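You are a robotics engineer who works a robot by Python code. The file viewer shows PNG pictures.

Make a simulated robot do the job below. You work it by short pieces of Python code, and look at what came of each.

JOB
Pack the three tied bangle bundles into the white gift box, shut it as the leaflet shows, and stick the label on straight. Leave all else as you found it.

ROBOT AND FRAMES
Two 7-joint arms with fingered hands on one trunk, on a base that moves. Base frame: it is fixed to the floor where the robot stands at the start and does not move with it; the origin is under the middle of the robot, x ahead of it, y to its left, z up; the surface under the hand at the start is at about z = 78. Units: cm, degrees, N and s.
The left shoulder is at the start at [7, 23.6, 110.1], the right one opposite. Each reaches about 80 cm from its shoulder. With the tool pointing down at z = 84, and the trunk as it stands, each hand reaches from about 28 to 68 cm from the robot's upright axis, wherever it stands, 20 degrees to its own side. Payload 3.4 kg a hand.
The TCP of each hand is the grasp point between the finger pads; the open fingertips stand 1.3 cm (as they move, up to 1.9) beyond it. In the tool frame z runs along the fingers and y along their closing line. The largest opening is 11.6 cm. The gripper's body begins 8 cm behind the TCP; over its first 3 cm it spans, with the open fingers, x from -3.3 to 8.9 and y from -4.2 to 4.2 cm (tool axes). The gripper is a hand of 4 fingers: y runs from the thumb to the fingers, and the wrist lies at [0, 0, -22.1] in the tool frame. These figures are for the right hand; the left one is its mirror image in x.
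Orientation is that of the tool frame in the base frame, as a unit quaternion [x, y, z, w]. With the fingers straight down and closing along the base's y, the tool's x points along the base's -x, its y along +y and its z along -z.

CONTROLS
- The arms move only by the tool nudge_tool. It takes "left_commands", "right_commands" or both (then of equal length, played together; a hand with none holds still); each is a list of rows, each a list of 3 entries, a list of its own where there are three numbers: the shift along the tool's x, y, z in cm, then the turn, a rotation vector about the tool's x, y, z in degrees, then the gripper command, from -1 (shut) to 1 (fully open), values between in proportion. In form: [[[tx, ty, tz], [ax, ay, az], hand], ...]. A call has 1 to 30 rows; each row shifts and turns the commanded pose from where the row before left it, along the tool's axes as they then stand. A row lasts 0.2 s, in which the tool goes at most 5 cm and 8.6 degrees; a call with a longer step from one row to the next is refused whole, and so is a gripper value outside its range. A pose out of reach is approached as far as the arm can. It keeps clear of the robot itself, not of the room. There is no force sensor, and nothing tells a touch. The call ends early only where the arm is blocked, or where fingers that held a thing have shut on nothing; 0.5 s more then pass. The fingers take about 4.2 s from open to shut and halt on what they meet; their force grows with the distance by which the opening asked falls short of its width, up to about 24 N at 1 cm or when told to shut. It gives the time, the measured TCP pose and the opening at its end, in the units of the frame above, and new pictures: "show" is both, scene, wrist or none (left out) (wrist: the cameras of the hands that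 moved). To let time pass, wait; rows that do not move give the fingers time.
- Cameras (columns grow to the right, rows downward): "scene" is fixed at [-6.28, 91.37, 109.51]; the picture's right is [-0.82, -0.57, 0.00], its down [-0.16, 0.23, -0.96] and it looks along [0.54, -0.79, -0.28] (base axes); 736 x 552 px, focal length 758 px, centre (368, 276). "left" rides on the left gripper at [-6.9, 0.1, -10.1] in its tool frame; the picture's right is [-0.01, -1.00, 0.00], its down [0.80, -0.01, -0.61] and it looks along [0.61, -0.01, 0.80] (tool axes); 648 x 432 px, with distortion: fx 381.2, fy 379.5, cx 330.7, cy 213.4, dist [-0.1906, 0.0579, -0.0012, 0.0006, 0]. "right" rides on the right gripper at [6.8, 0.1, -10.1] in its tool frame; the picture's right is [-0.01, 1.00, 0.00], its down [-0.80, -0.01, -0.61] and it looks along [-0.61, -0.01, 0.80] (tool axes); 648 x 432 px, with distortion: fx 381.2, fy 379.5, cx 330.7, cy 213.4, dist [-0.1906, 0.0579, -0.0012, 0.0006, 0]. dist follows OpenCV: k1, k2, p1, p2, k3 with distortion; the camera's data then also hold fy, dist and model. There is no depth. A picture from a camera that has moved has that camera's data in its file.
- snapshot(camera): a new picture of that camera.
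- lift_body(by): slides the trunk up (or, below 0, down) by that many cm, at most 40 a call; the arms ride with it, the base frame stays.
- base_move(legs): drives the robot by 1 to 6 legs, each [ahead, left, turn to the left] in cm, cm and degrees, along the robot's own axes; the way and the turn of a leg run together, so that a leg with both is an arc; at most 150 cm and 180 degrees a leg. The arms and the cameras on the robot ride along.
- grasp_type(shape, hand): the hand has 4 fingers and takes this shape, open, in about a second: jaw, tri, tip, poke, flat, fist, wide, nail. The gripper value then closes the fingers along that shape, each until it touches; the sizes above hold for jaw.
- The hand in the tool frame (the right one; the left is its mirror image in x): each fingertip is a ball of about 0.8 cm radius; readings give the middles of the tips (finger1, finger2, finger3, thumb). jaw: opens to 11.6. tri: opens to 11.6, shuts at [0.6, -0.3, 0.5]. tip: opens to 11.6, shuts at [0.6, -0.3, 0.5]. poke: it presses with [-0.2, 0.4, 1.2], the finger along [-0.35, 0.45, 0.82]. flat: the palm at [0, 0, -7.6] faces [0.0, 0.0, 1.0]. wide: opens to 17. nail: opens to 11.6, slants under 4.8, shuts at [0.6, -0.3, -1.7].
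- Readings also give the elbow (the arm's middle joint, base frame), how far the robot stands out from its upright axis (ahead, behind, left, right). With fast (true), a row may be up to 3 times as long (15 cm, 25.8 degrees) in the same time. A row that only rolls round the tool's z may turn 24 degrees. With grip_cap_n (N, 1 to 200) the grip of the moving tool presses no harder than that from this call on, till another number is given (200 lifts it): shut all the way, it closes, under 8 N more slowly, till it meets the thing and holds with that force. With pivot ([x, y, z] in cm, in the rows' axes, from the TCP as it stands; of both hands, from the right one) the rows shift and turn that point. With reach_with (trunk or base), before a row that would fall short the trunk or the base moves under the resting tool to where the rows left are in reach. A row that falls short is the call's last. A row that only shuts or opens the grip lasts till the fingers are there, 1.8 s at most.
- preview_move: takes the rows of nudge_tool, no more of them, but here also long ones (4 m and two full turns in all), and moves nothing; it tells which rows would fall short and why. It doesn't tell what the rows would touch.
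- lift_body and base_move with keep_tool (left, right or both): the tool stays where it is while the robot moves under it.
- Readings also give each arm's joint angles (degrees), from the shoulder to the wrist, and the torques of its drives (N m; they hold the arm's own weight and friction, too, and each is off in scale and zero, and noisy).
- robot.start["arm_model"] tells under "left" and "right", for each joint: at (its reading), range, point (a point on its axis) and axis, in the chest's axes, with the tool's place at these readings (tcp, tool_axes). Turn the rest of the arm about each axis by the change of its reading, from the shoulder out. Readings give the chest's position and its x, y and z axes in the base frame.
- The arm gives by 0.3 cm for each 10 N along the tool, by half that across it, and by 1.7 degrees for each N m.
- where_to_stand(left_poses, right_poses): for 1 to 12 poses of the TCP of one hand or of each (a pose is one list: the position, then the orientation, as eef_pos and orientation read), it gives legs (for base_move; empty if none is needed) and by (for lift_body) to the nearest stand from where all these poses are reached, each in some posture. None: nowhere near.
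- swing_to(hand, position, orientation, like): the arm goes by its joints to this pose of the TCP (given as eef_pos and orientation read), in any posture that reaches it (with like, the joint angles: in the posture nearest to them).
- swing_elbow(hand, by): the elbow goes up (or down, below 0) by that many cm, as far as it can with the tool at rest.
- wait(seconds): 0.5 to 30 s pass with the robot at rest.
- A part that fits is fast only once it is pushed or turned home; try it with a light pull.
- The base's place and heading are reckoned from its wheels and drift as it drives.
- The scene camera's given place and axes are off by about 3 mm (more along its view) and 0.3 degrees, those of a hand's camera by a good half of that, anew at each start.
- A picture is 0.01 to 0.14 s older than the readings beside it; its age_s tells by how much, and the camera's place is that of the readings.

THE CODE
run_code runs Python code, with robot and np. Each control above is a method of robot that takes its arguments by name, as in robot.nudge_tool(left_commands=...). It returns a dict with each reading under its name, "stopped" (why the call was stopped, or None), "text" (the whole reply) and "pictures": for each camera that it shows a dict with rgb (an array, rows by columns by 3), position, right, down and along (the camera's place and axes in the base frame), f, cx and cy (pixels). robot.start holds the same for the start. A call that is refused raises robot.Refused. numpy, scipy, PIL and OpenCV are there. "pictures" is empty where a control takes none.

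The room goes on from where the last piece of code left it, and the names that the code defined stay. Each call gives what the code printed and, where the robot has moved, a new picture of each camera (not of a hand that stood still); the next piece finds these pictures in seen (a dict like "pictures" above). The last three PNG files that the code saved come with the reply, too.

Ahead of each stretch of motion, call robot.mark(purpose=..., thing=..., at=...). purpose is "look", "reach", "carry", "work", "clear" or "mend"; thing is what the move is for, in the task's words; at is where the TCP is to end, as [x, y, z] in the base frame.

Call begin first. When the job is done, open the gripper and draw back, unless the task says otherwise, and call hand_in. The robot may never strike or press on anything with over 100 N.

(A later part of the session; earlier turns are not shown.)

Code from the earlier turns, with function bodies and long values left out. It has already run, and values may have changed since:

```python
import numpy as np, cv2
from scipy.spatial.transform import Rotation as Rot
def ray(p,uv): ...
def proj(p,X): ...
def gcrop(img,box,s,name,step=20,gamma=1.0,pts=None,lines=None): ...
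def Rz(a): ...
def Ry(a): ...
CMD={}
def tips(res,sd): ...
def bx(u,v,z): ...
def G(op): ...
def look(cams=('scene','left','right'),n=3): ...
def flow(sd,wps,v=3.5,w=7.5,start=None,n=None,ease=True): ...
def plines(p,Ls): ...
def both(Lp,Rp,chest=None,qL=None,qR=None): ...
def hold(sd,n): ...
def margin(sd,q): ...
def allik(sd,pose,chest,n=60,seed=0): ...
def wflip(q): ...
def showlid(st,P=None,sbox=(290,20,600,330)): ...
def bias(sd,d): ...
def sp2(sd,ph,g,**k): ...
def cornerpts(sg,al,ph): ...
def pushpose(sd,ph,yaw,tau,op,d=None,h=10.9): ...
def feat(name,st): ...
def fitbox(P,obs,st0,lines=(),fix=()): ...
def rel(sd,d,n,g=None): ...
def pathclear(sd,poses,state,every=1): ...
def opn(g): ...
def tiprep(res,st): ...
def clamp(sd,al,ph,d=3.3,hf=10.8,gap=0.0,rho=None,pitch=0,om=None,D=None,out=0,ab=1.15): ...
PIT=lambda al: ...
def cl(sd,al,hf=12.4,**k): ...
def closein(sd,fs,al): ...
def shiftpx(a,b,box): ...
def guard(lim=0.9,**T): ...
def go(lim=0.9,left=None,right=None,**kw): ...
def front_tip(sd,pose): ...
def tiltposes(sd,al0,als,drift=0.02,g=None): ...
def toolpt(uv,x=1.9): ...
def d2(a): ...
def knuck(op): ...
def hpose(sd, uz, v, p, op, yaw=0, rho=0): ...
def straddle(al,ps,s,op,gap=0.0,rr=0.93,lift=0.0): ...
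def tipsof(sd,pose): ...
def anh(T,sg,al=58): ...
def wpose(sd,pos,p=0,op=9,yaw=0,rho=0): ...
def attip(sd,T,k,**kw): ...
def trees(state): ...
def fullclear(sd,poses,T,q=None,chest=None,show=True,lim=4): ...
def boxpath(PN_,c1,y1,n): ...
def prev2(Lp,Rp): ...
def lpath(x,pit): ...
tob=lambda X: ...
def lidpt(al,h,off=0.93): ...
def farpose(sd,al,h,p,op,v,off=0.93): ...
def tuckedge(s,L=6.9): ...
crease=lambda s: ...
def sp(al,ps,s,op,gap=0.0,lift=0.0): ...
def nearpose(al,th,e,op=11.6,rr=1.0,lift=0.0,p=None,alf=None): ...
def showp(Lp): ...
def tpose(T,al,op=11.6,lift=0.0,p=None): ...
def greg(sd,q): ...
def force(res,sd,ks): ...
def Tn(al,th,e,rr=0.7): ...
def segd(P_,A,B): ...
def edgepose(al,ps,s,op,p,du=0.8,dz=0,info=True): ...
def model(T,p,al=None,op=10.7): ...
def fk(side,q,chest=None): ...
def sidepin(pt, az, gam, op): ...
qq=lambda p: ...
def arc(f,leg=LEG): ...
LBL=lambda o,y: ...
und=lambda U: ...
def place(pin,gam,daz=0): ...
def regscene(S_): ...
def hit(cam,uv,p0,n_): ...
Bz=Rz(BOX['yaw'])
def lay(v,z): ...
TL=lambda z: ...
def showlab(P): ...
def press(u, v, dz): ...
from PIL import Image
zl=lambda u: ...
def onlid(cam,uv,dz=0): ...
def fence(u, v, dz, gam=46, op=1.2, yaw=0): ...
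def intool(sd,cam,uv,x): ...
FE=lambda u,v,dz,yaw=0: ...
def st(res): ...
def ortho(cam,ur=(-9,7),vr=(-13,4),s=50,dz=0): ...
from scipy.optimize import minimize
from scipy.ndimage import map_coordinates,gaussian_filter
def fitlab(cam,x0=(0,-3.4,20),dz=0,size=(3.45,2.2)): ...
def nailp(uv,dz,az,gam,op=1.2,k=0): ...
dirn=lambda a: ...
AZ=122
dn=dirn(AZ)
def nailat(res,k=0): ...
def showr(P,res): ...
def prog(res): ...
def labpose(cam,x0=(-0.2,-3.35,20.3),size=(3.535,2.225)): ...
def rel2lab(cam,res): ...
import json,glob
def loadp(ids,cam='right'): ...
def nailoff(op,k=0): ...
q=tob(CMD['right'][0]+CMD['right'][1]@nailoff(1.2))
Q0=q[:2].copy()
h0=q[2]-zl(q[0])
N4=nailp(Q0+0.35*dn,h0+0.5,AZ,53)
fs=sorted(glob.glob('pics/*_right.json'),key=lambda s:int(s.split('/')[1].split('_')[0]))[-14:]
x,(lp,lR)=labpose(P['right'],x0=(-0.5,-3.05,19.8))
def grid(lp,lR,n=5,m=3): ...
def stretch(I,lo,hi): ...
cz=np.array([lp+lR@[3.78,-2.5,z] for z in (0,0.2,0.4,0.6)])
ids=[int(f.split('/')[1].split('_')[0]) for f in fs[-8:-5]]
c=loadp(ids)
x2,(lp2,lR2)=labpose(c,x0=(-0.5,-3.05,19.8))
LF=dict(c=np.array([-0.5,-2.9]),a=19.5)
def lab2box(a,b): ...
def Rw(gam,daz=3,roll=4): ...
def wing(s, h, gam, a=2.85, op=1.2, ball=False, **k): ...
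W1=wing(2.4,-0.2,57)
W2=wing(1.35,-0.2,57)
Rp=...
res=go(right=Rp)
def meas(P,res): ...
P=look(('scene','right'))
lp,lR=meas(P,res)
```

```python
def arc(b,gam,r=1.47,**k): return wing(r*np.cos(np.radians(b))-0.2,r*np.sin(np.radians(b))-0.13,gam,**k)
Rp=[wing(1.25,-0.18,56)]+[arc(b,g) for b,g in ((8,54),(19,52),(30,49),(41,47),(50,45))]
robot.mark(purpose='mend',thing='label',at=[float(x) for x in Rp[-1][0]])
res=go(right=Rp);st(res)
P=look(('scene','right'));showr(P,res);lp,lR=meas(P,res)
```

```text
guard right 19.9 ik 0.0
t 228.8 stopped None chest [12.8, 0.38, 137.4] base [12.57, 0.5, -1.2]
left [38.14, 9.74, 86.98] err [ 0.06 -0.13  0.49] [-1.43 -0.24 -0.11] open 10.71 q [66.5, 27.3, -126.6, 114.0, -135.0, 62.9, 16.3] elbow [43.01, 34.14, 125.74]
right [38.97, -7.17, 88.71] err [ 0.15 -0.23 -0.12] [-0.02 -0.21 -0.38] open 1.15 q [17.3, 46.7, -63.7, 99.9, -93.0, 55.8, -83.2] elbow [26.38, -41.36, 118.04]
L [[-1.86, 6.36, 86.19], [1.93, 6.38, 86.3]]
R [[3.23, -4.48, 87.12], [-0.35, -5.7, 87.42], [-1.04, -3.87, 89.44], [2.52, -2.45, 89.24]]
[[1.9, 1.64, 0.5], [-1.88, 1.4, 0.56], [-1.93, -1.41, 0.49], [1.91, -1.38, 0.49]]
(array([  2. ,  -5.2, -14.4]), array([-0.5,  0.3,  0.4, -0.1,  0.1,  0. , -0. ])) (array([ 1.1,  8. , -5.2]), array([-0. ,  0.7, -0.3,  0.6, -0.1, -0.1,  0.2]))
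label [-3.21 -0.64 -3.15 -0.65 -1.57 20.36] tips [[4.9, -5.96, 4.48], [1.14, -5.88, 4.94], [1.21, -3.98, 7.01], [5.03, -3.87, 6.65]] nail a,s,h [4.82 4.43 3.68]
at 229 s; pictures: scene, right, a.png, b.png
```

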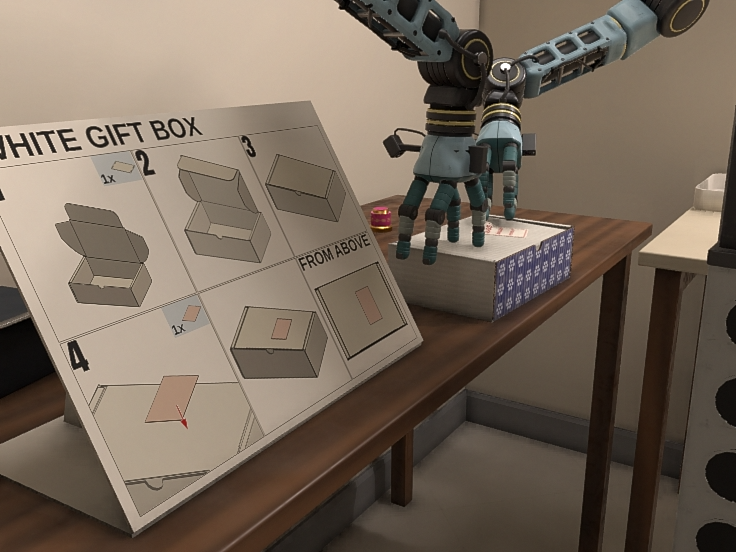

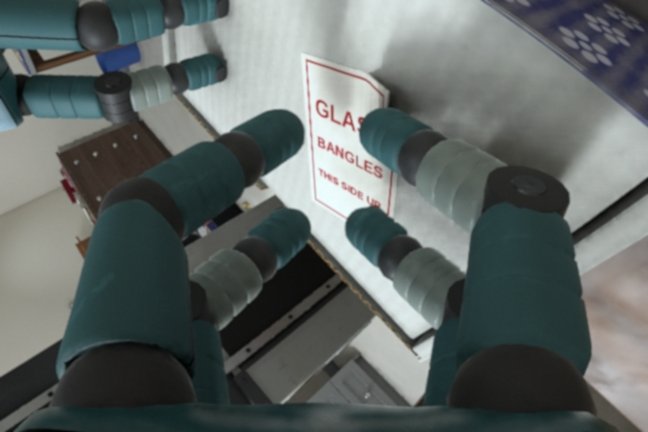

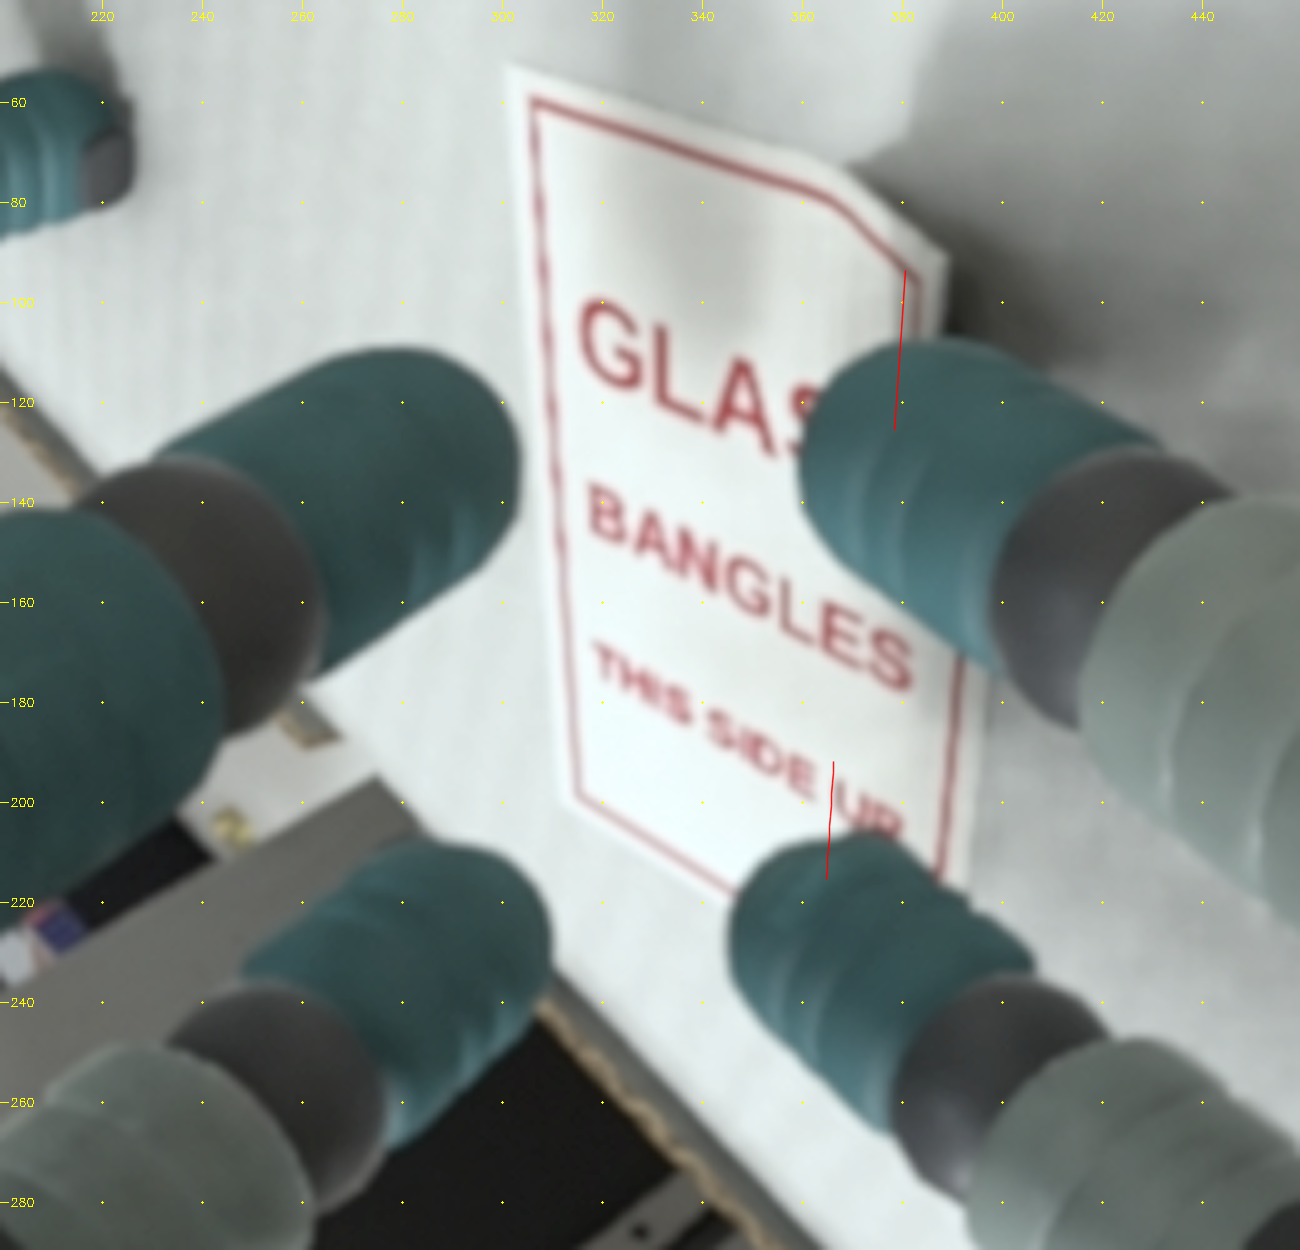

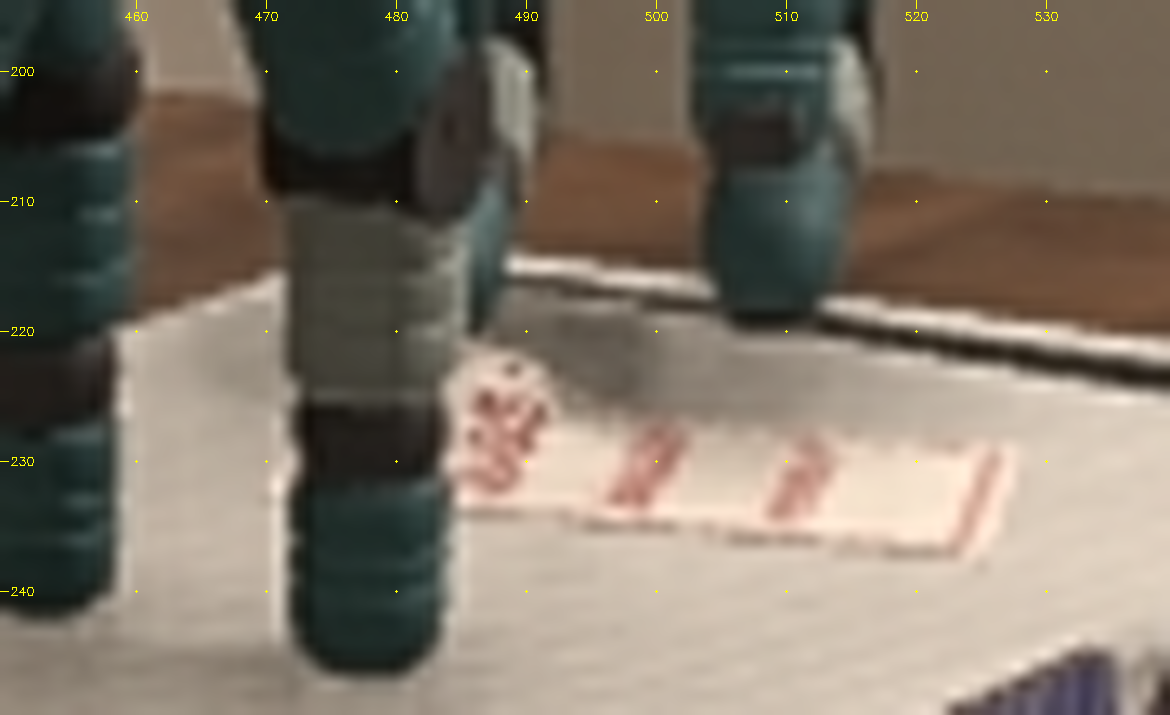

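```python
def wingfit(cam,b0=30,size=(3.535,2.225)):
    I=cam['rgb'].astype(float);red=np.clip((I[...,0]-(I[...,1]+I[...,2])/2)/(I.mean(2)+20),0,None)
    t=np.linspace(-1,1,120);o=np.ones(120);q=np.vstack([np.c_[t,o],np.c_[t,-o],np.c_[o,t],np.c_[-o,t]])*size
    q=q[~((q[:,1]<-2)&(q[:,0]>0.3)&(q[:,0]<2.2))];w=(q[:,0]>1.26)&(q[:,1]<-0.833)
    def shape(q,w,b):
        d=np.where(w,-0.833-q[:,1],0);return np.c_[q[:,0],q[:,1]+d*(1-np.cos(np.radians(b))),d*np.sin(np.radians(b))]
    def pose(x): return bx(x[0],x[1],zl(x[0])+x[2]),Bz@Ry(-1.2)@Rz(x[3])
    best=None
    for bb in (b0-15,b0,b0+15):
        x=np.array([*LF['c'],0.05,LF['a'],bb],float)
        for sg in (3,1.5,0.8):
            r=gaussian_filter(red,sg)
            def c(x):
                p,R=pose(x);uv=proj(cam,p+shape(q,w,x[4])@R.T);return -map_coordinates(r,[uv[:,1],uv[:,0]],order=3,prefilter=False).mean()+(2 if sg>1 else 0.1)*(x[2]-0.05)**2
            for it in range(2): m=minimize(c,x,method='Nelder-Mead',options=dict(initial_simplex=np.vstack([x,x+np.diag([.05,.05,.05,.5,4])]),xatol=1e-3,fatol=1e-8));x=m.x
        if best is None or m.fun<best[0]:best=(m.fun,x)
    x=best[1];p,R=pose(x)
    o=np.array([(-3.78,2.5),(3.78,2.5),(3.78,-0.833),(3.78,-2.5),(1.27,-2.5),(1.27,-0.833),(1.25,-2.5),(-3.78,-2.5),(-3.78,2.5)]);L=p+shape(o,(o[:,0]>1.26)&(o[:,1]<-0.84),x[4])@R.T
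    return x,p,R,L
def meas(P,res,b0=30):
    x,p,R,L=wingfit(P['right'],b0);T=(tips(res,'right')-p)@R;n=(np.mean(nailat(res),0)-p)@R;nc=(CMD['right'][0]+CMD['right'][1]@nailoff(1.2)-p)@R
    e=1.667*dirn(x[4]);b=np.array([-0.833-T[0,1],T[0,2]])
    print('label',x.round(2),'tips',T.round(2).tolist(),'\nball s,h',b.round(2),'edge s,h',e.round(2),'edge from ball',(e-b).round(2),'nail',np.round([-0.833-n[1],n[2]],2),'cmd',np.round([-0.833-nc[1],nc[2]],2))
    gcrop(P['right']['rgb'],(220,20,480,270),5,'a.png',step=20,gamma=0.9,lines=plines(P['right'],[L]))
    gcrop(P['scene']['rgb'],(450,195,540,250),13,'b.png',step=10);return p,R
lp,lR=meas(P,res)
```

```text
label [-0.67 -2.92  0.08 19.97 26.83] tips [[3.16, -2.81, 1.47], [-0.6, -2.74, 1.84], [-0.59, -0.79, 3.88], [3.24, -0.67, 3.6]] 
ball s,h [1.97 1.47] edge s,h [1.49 0.75] edge from ball [-0.49 -0.71] nail [1.28 0.8 ] cmd [0.81 1.11]
at 229 s; pictures: a.png, b.png
```

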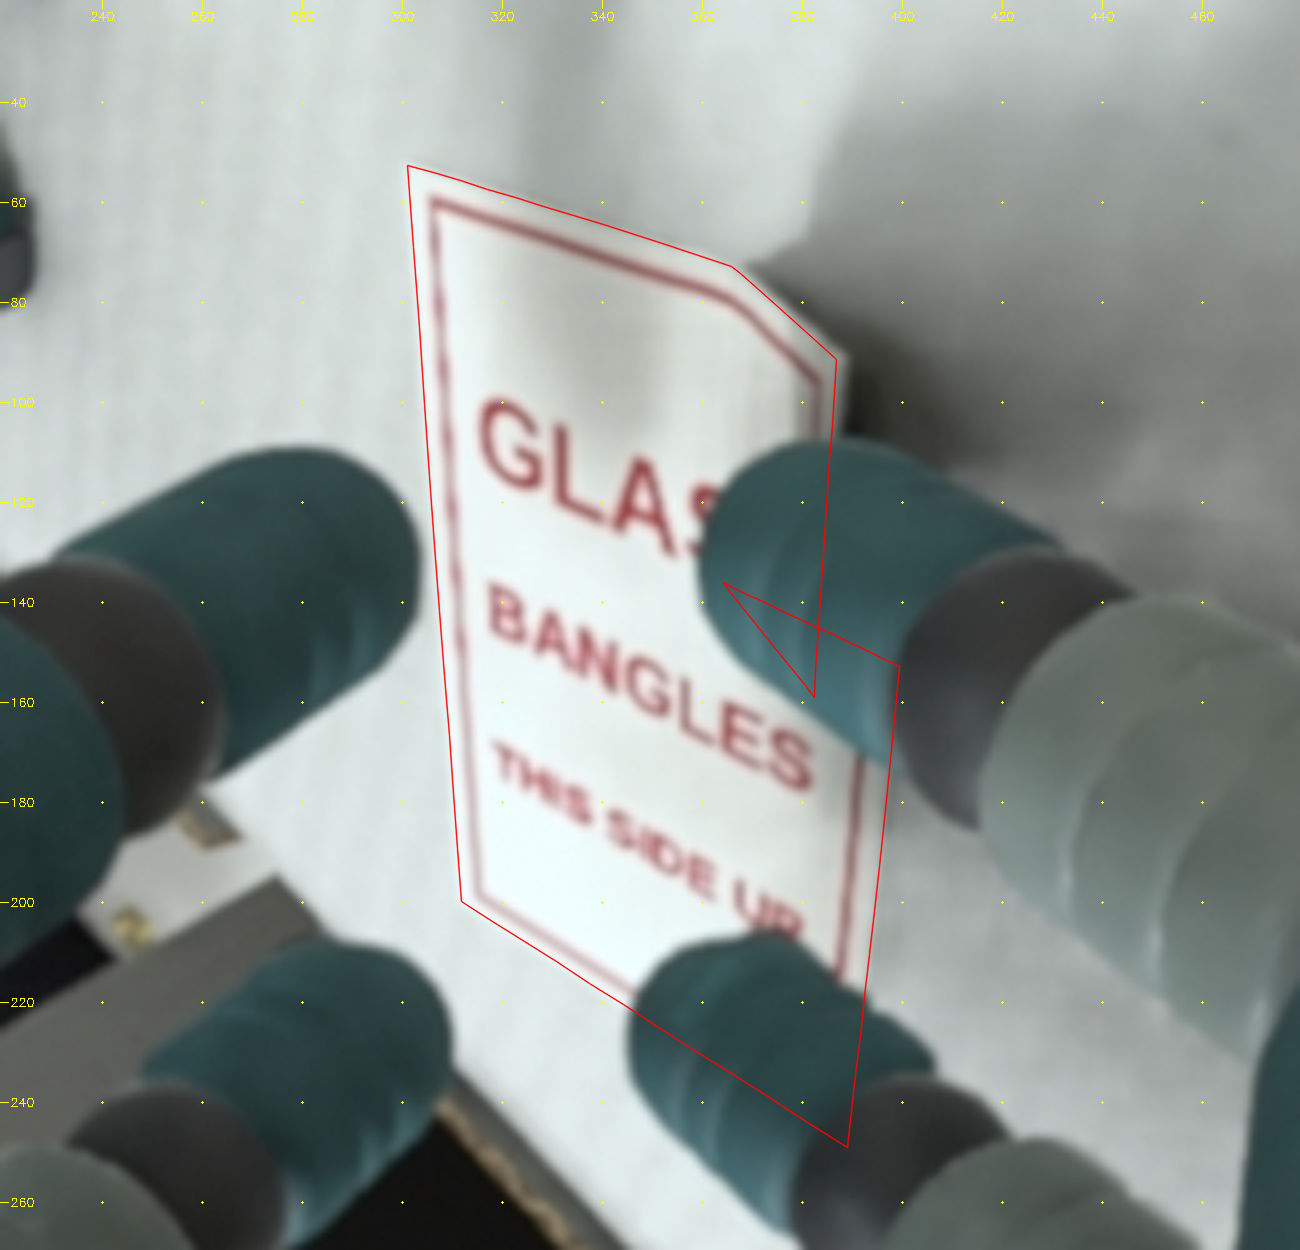

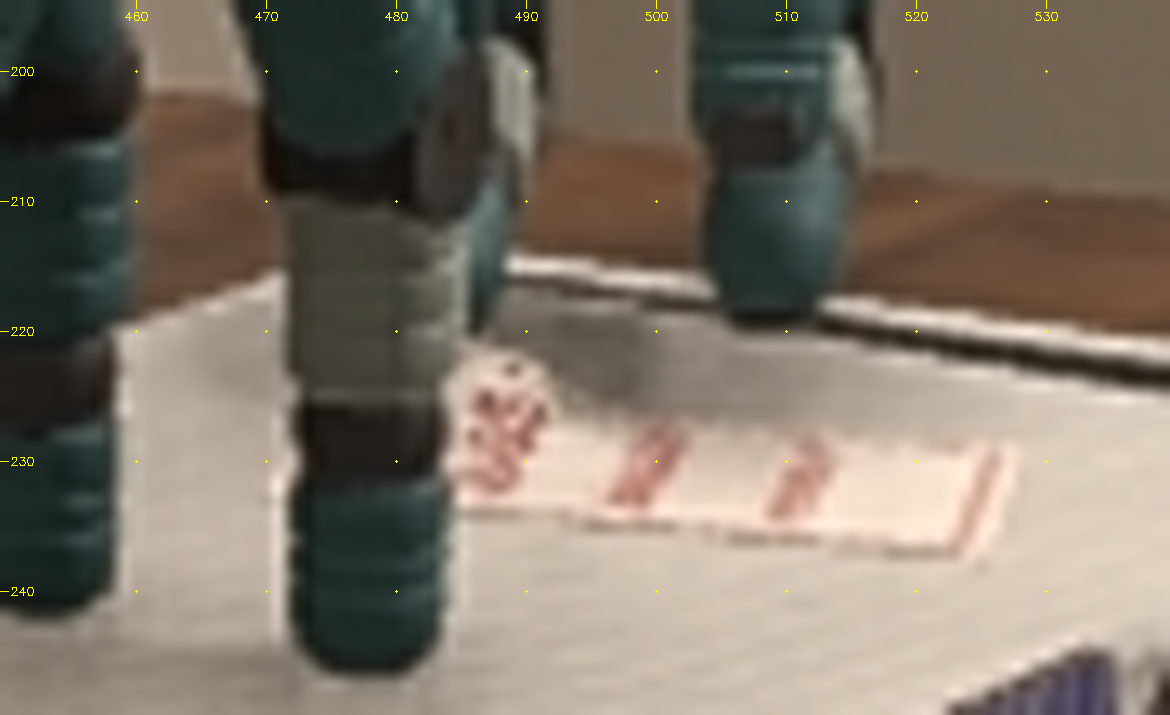

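```python
print([f for f in sorted(glob.glob('pics/7[0-3]*_left.json'))])
c=loadp((724,725,726),'left');cr=loadp((727,728,729))
gcrop(c['rgb'],(440,90,648,300),6,'a.png',step=10)
def onu(cam,uv,u):
    o,d=ray(cam,uv);o=tob(o);d=Bz.T@d;return (o+d*(u-o[0])/d[0]).round(2)
for u in (3.7,3.9,4.1):
    print(u,[onu(c,q,u).tolist() for q in ((504.5,110),(553,110),(600,124),(647,139))])
gcrop(loadp((721,722,723),'left')['rgb'] if False else np.array(Image.open('pics/723_scene.png').convert('RGB')),(445,195,545,250),12,'b.png',step=10)
```

```text
['pics/702_left.json', 'pics/703_left.json', 'pics/704_left.json', 'pics/708_left.json', 'pics/714_left.json', 'pics/715_left.json', 'pics/716_left.json', 'pics/720_left.json', 'pics/724_left.json', 'pics/725_left.json', 'pics/726_left.json', 'pics/735_left.json', 'pics/736_left.json', 'pics/737_left.json']
3.7 [[3.7, 0.47, 84.93], [3.7, -1.52, 84.52], [3.7, -2.84, 85.5], [3.7, -4.02, 86.49]]
3.9 [[3.9, 0.72, 85.48], [3.9, -1.18, 85.09], [3.9, -2.45, 86.03], [3.9, -3.57, 86.97]]
4.1 [[4.1, 0.97, 86.03], [4.1, -0.85, 85.67], [4.1, -2.05, 86.56], [4.1, -3.12, 87.45]]
at 229 s; pictures: a.png, b.png
```

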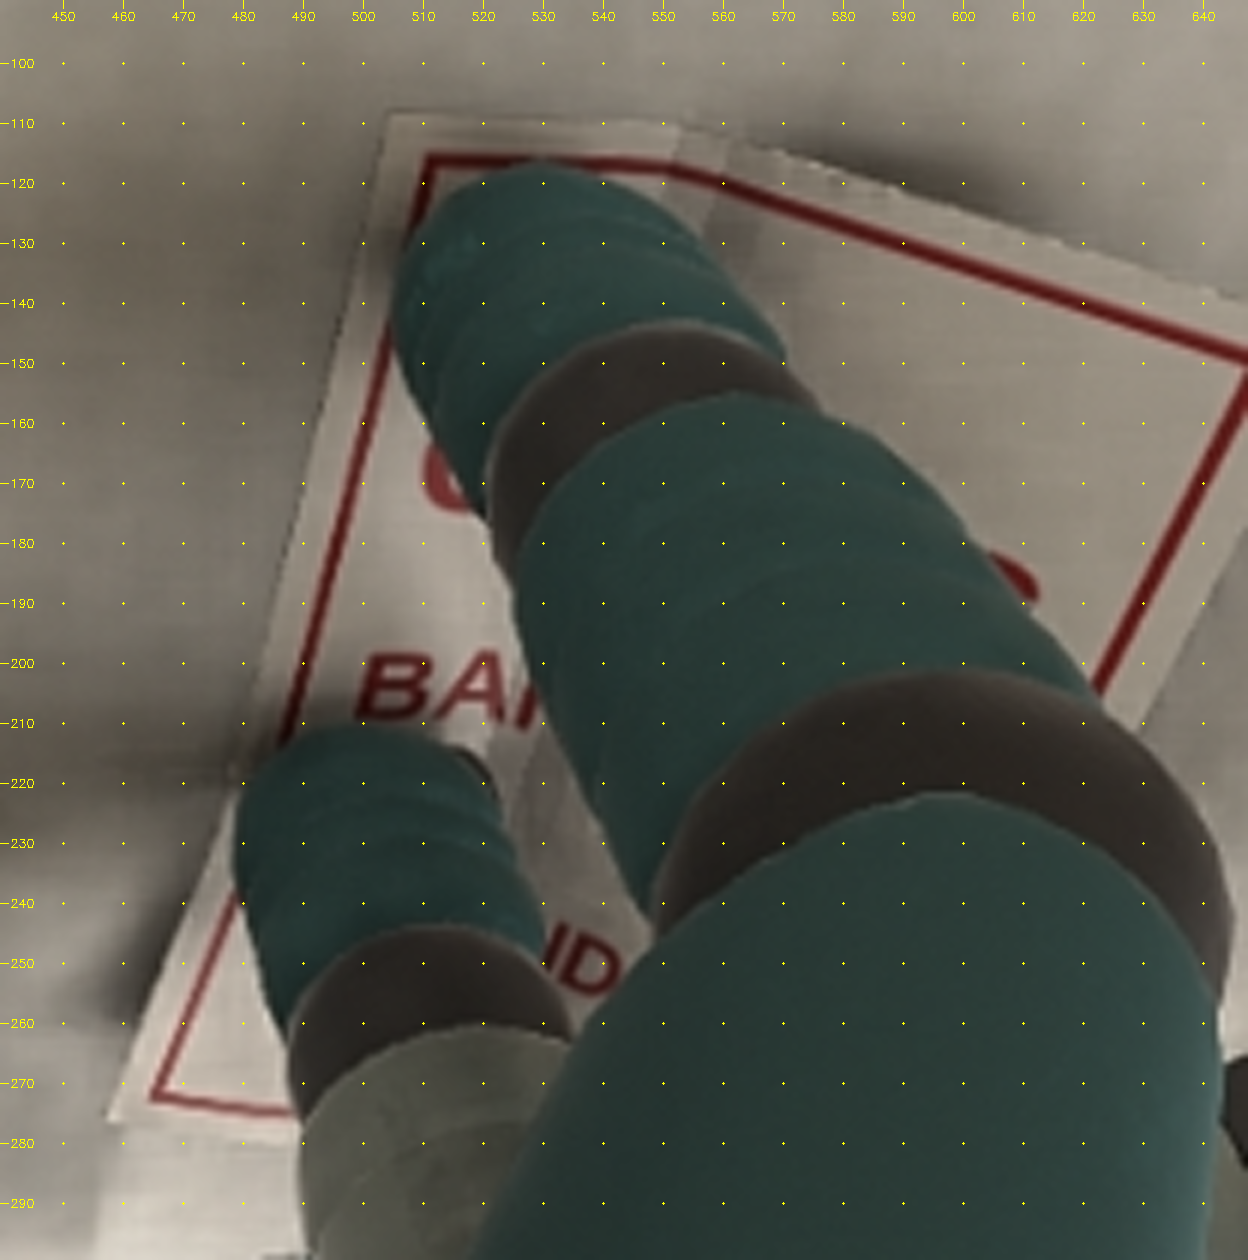

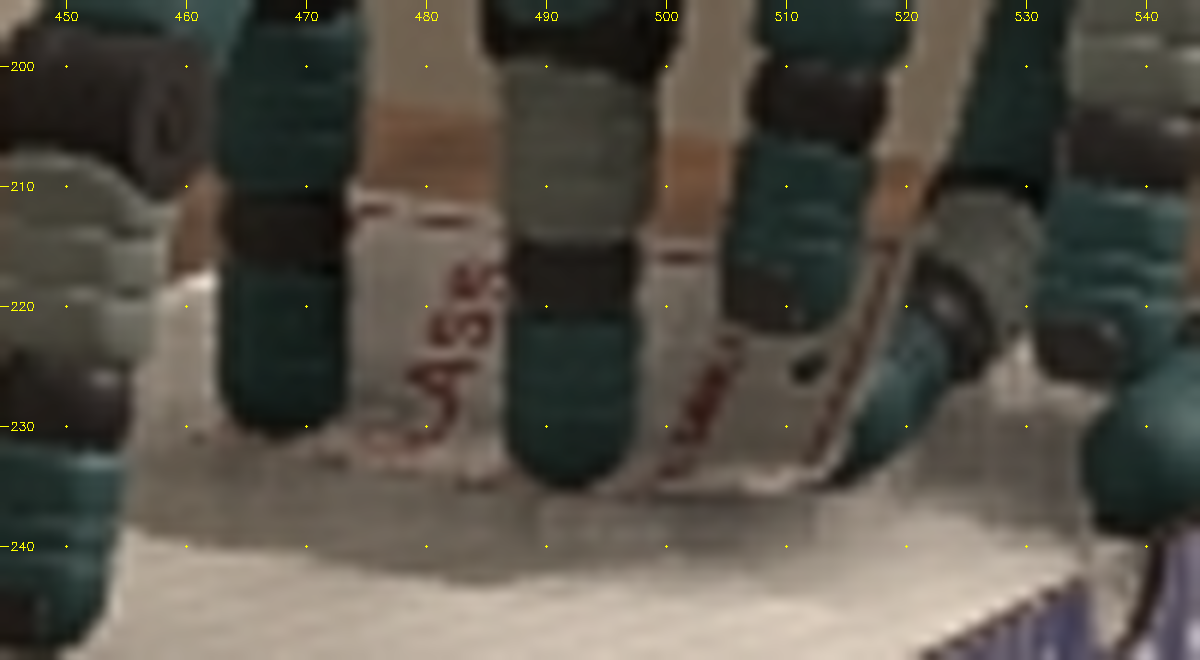

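```python
H3=press(0.0,6.5,-1.0)
Rp=[arc(b,45,r) for b,r in ((53,1.5),(59,1.55),(64,1.59),(68,1.62))]
robot.mark(purpose='mend',thing='label',at=[float(x) for x in Rp[-1][0]])
res=go(left=[H3]*4,right=Rp);st(res)
P=look(('scene','right'));lp,lR=meas(P,res,45)
```

```text
guard left 4.8 ik 0.0
guard right 20.2 ik 0.0
t 230.2 stopped None chest [12.8, 0.57, 137.27] base [12.57, 0.5, -1.2]
left [38.16, 9.88, 86.8] err [0.08 0.01 0.56] [-2.11 -0.34 -0.12] open 10.54 q [66.3, 27.4, -126.6, 113.8, -135.4, 62.3, 16.1] elbow [42.88, 34.46, 125.36]
right [38.64, -6.58, 89.21] err [-0.08  0.04  0.  ] [ 0.3  -0.24 -0.15] open 1.08 q [17.5, 46.4, -63.8, 100.5, -93.3, 55.9, -82.4] elbow [26.44, -41.13, 118.14]
L [[-1.76, 6.42, 86.26], [1.76, 6.35, 86.26]]
R [[2.87, -3.72, 87.84], [-0.68, -5.12, 87.91], [-1.38, -3.3, 89.94], [2.17, -1.86, 89.75]]
[[1.94, 1.37, 0.45], [-1.88, 1.4, 0.56], [-1.93, -1.41, 0.49], [1.91, -1.38, 0.49]]
(array([  2.2,  -4.5, -16.9]), array([-0.2,  0.9,  0.2, -0.2,  0.1, -0.1, -0.1])) (array([ 0.7,  0.1, -3.2]), array([-0.4,  1.1, -0.2,  0.5, -0. , -0.2,  0.1]))
label [-0.57 -2.87  0.05 19.61  6.61] tips [[3.0, -1.97, 2.23], [-0.81, -2.09, 2.37], [-0.82, -0.16, 4.41], [3.0, 0.0, 4.15]] 
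ball s,h [1.13 2.23] edge s,h [1.66 0.19] edge from ball [ 0.52 -2.03] nail [0.42 1.59] cmd [0.47 1.52]
at 230 s; pictures: scene, right, a.png, b.png
```

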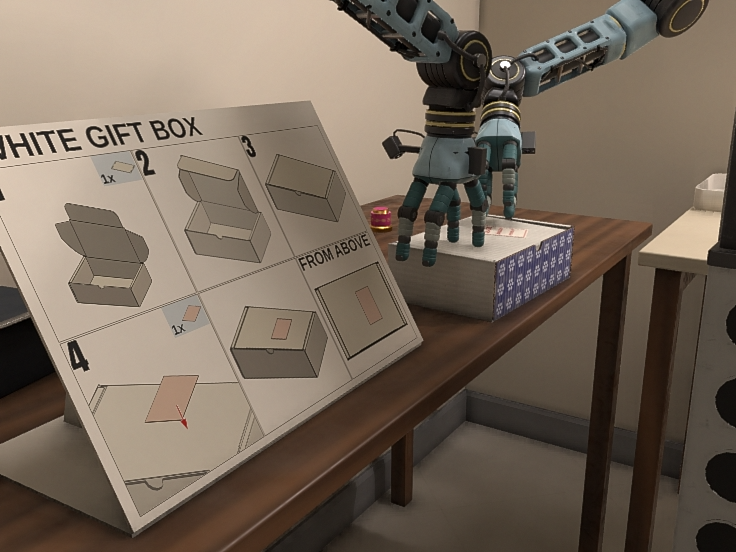

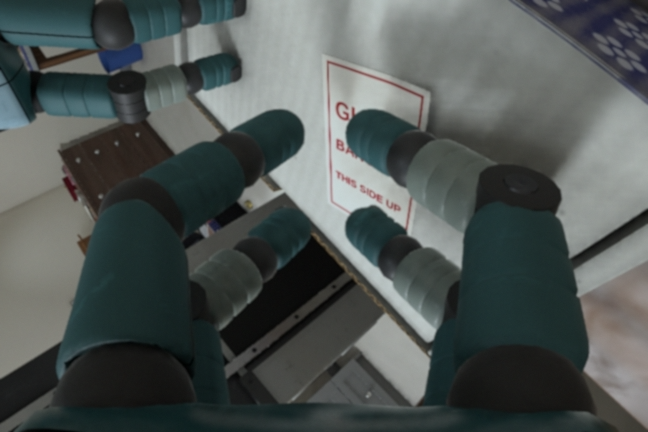

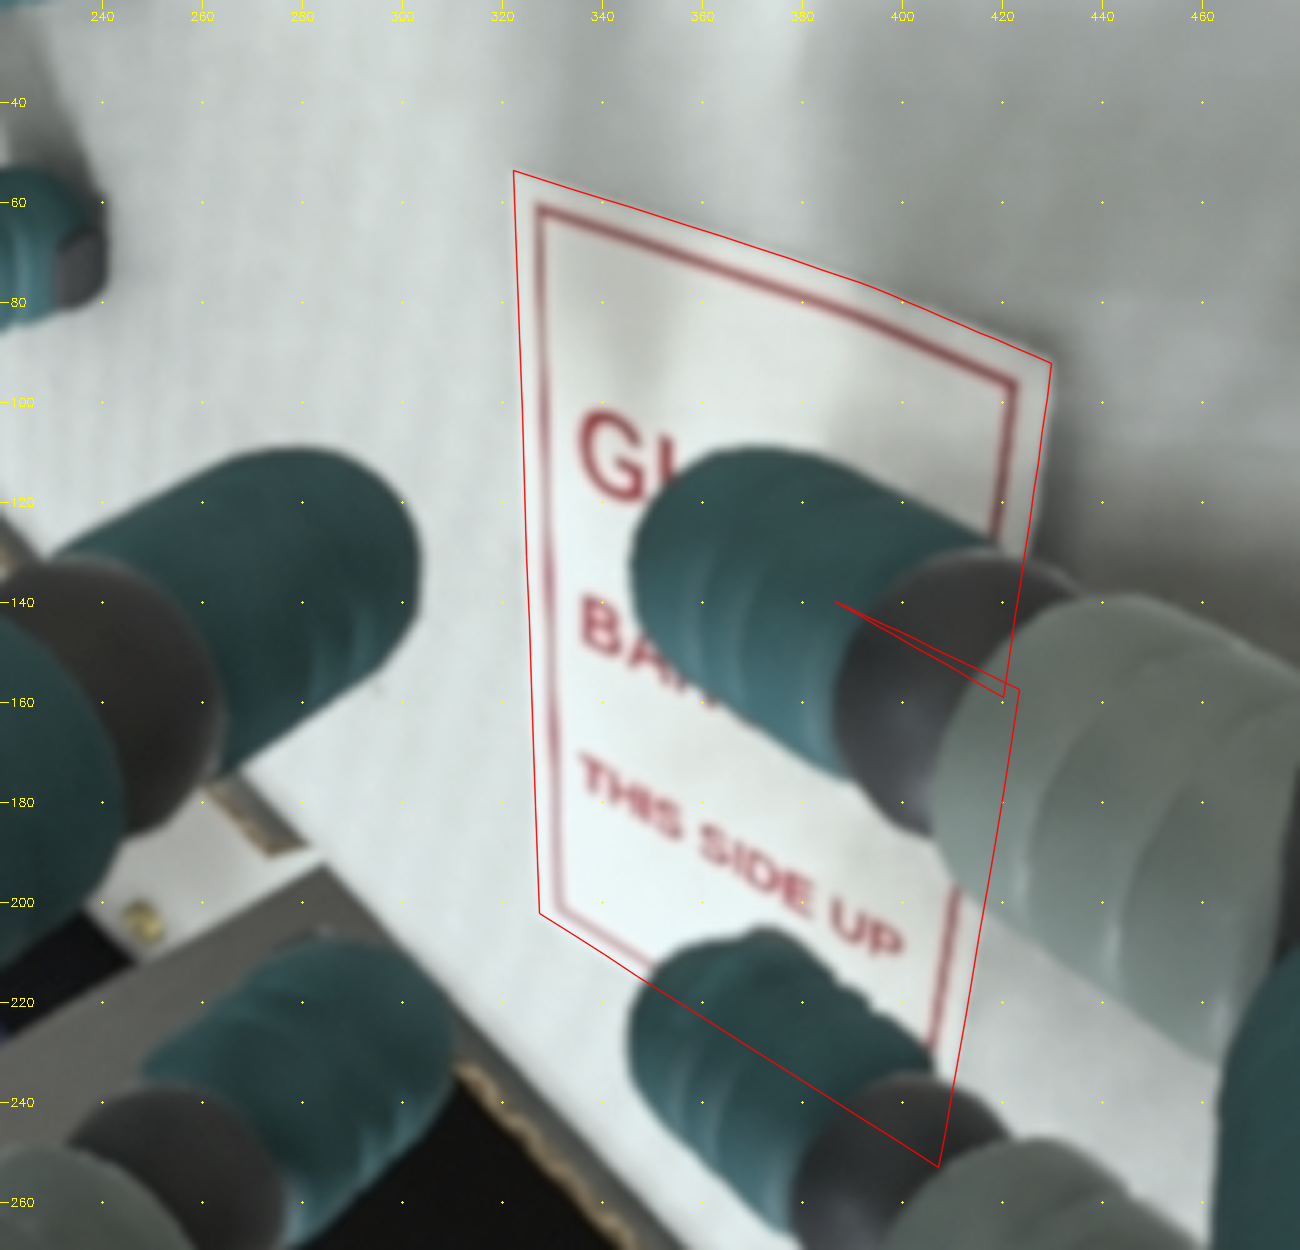

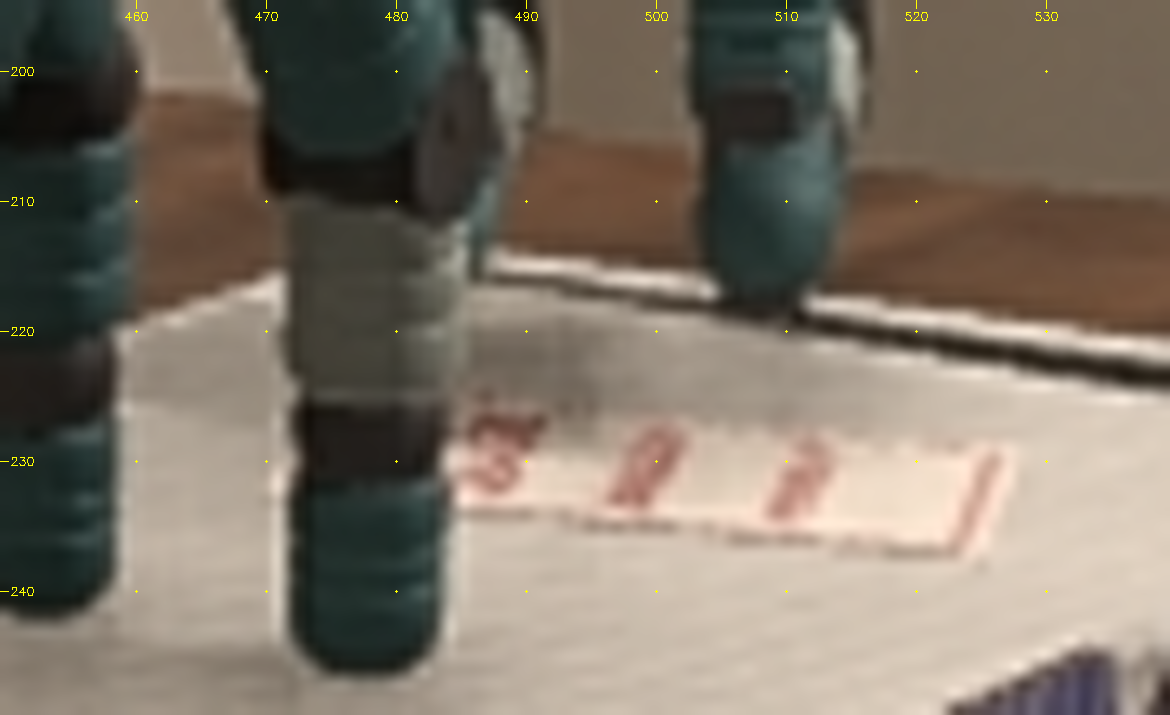

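```python
LF=dict(c=np.array([-0.57,-2.89]),a=19.6)
def arc(b,gam,r=1.25,**k): return wing(r*np.cos(np.radians(b)),r*np.sin(np.radians(b))-0.08,gam,a=2.6,**k)
W1=wing(2.3,-0.18,57,a=2.6);W2=wing(1.27,-0.18,57,a=2.6)
Rp=flow('right',[wing(1.9,1.0,52,a=2.7),wing(2.45,0.3,57,a=2.6)],v=0.7)+[wing(2.4,-0.05,57,a=2.6),W1]+flow('right',[W2],n=4,start=W1)+[arc(b,g) for b,g in ((4,58),(14,62),(24,68),(34,74),(43,79),(48,82))]
print(prev2(hold('left',len(Rp)),Rp));both(hold('left',3),Rp[-2:]+[arc(95,75)])
```

```text
every row is in reach
True
hand-hand [4.6 4.2 4.4]
at 230 s; pictures: scene
```

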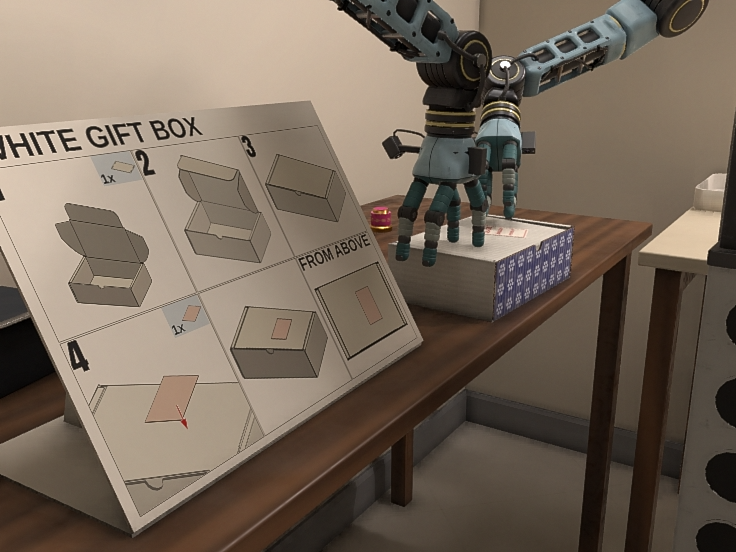

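```python
bs=np.array([1,4,9,15,21,27,33,39,44,47,48]);Rp=Rp[:-6]+[arc(b,57+25*b/48) for b in bs]
robot.mark(purpose='mend',thing='label',at=[float(x) for x in Rp[-1][0]])
res=go(right=Rp);st(res)
P=look(('scene','right'));lp,lR=meas(P,res,35)
```

```text
guard right 20.2 ik 0.0
t 235.3 stopped None chest [12.79, 0.53, 137.36] base [12.57, 0.5, -1.2]
left [38.13, 9.85, 86.85] err [ 0.05 -0.02  0.61] [-2.12 -0.46 -0.12] open 10.77 q [66.4, 27.6, -126.7, 114.0, -135.6, 62.3, 16.3] elbow [42.68, 34.25, 125.6]
right [38.13, -6.11, 88.33] err [ 0.04 -0.14  0.01] [-0.22 -0.12 -0.51] open 1.11 q [25.3, 34.5, -77.4, 111.9, -141.2, 80.3, -38.5] elbow [29.94, -36.29, 115.71]
L [[-1.89, 6.52, 86.12], [1.91, 6.56, 86.24]]
R [[2.66, -3.94, 87.52], [-0.91, -5.31, 87.69], [-1.98, -2.74, 88.12], [1.58, -1.33, 87.92]]
[[1.95, 1.47, 0.53], [-1.88, 1.4, 0.56], [-1.93, -1.41, 0.49], [1.91, -1.38, 0.49]]
(array([  1.9,  -5.8, -16.8]), array([-0.6, -0.3,  0.2,  0.1, -0.1,  0.1,  0. ])) (array([ 0.7,  7.4, -7.2]), array([-0.7, -0. , -0.2,  0.4, -0.2,  0. ,  0.1]))
label [-0.47 -3.04  0.05 19.58 45.88] tips [[2.68, -1.91, 1.92], [-1.14, -2.0, 2.16], [-1.28, 0.77, 2.61], [2.55, 0.91, 2.34]] 
ball s,h [1.07 1.92] edge s,h [1.16 1.2 ] edge from ball [ 0.09 -0.72] nail [0.91 0.97] cmd [0.67 1.  ]
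at 235 s; pictures: scene, right, a.png, b.png
```

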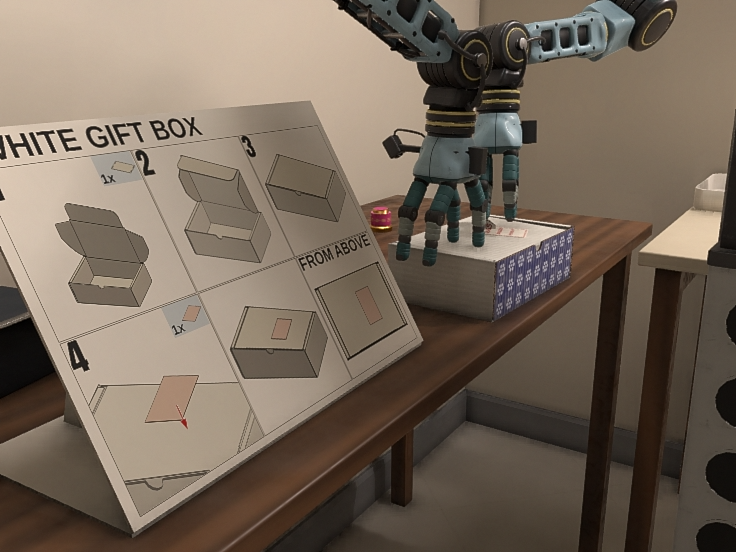

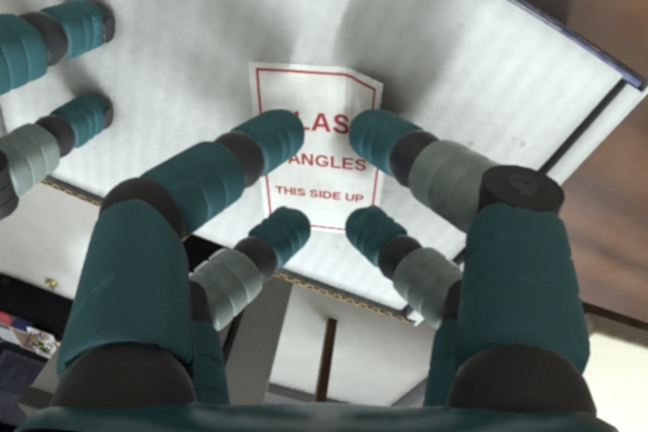

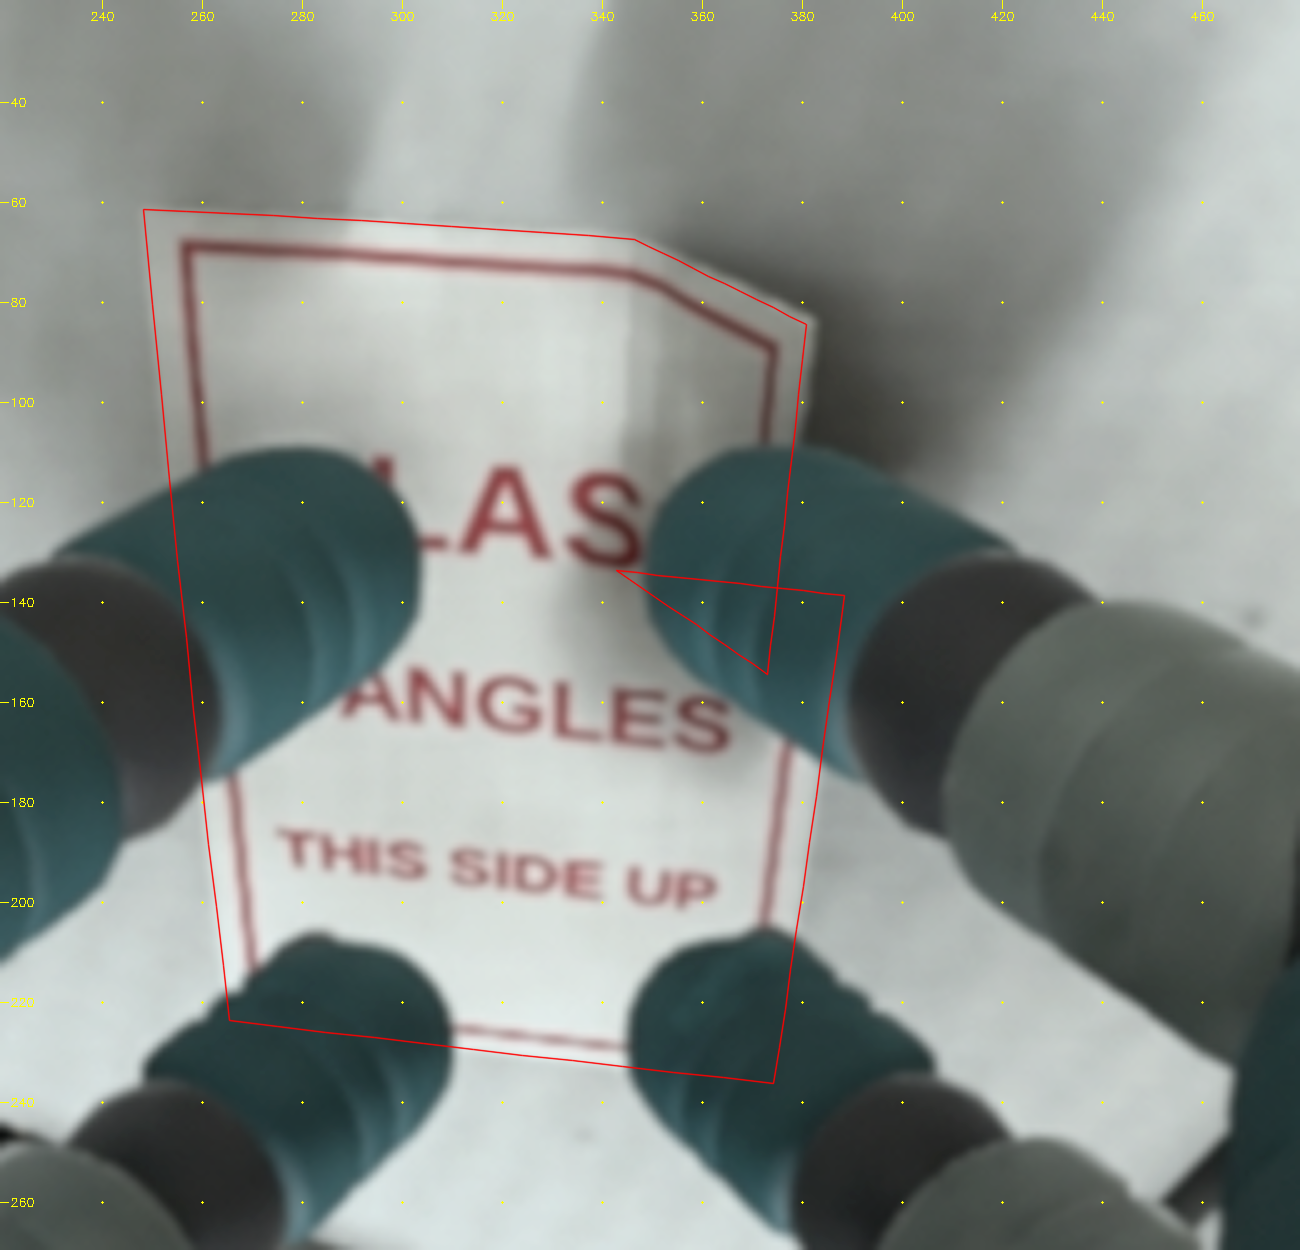

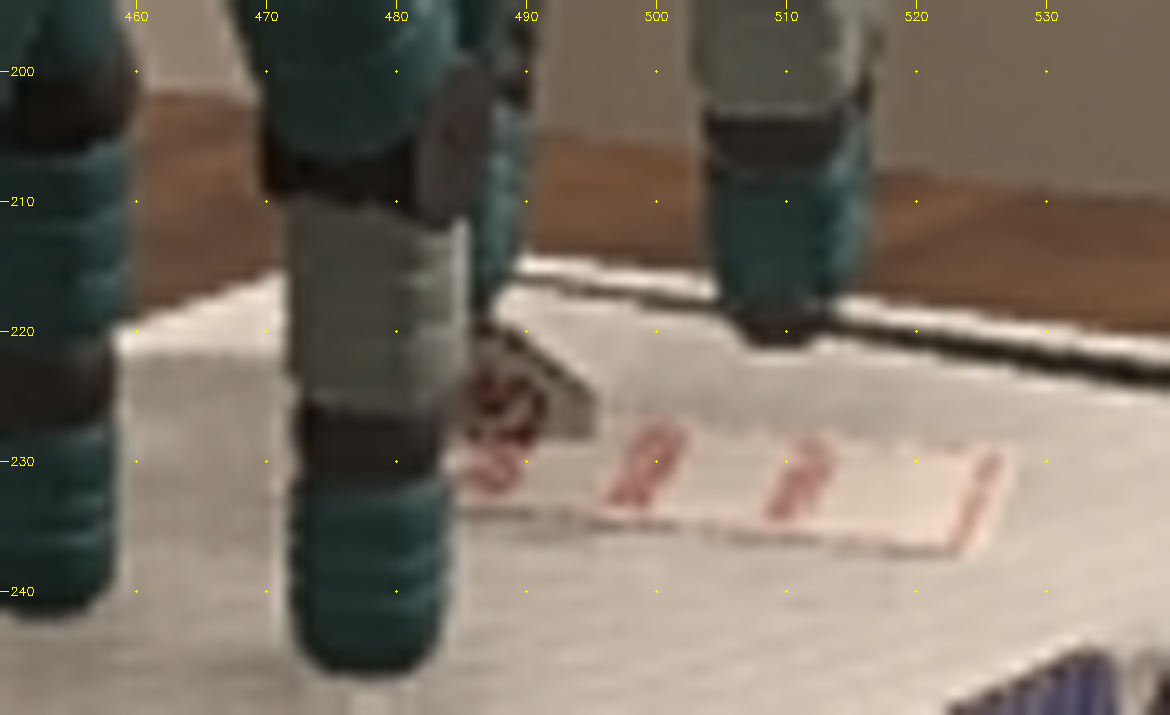

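```python
Rp=[arc(b,g,1.25) for b,g in zip((51,57,64,71,77,82,86,88,89,90,90,90,90,90,90,90,90),(82,82,81,80,78,76,73,70,66,62,58,54,50,46,43,41,40))]
for i,r in ((-3,1.2),(-2,1.08),(-1,0.95)): Rp[i]=arc(90,(43,41,40)[i],r)
print(prev2(hold('left',len(Rp)),Rp))
robot.mark(purpose='mend',thing='label',at=[float(x) for x in Rp[-1][0]])
res=go(right=Rp);st(res)
P=look(('scene','right'));lp,lR=meas(P,res,75)
```

```text
every row is in reach
True
guard right 19.8 ik 0.0
t 239.3 stopped None chest [12.84, 0.76, 137.23] base [12.57, 0.5, -1.2]
left [38.16, 9.85, 86.82] err [ 0.08 -0.02  0.58] [-2.23 -0.11 -0.23] open 10.69 q [66.4, 27.5, -126.6, 113.9, -135.3, 62.2, 16.0] elbow [42.98, 34.2, 125.84]
right [38.32, -6.37, 88.69] err [-0.03  0.09  0.01] [-0.17 -0.1   0.11] open 1.1 q [16.2, 45.3, -63.1, 96.3, -86.3, 55.7, -90.1] elbow [26.1, -40.83, 117.72]
L [[-1.9, 6.4, 86.2], [1.94, 6.43, 86.34]]
R [[2.54, -3.52, 87.28], [-1.05, -4.82, 87.36], [-1.68, -3.16, 89.54], [1.86, -1.7, 89.32]]
[[1.93, 1.43, 0.35], [-1.88, 1.4, 0.56], [-1.93, -1.41, 0.49], [1.91, -1.38, 0.49]]
(array([  2.5,  -4.3, -16.9]), array([-0.6,  0.4,  0.3, -0.1, -0. ,  0. , -0.2])) (array([ 0.7,  0.1, -2.7]), array([-0.8,  1.7, -0.3,  0.7,  0. , -0.2,  0.1]))
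label [-0.42 -2.89  0.12 19.83  6.17] tips [[2.59, -1.61, 1.61], [-1.22, -1.62, 1.76], [-1.21, 0.14, 3.95], [2.62, 0.31, 3.66]] 
ball s,h [0.78 1.61] edge s,h [1.66 0.18] edge from ball [ 0.88 -1.43] nail [0.02 1.03] cmd [-0.03  0.95]
at 239 s; pictures: scene, right, a.png, b.png
```

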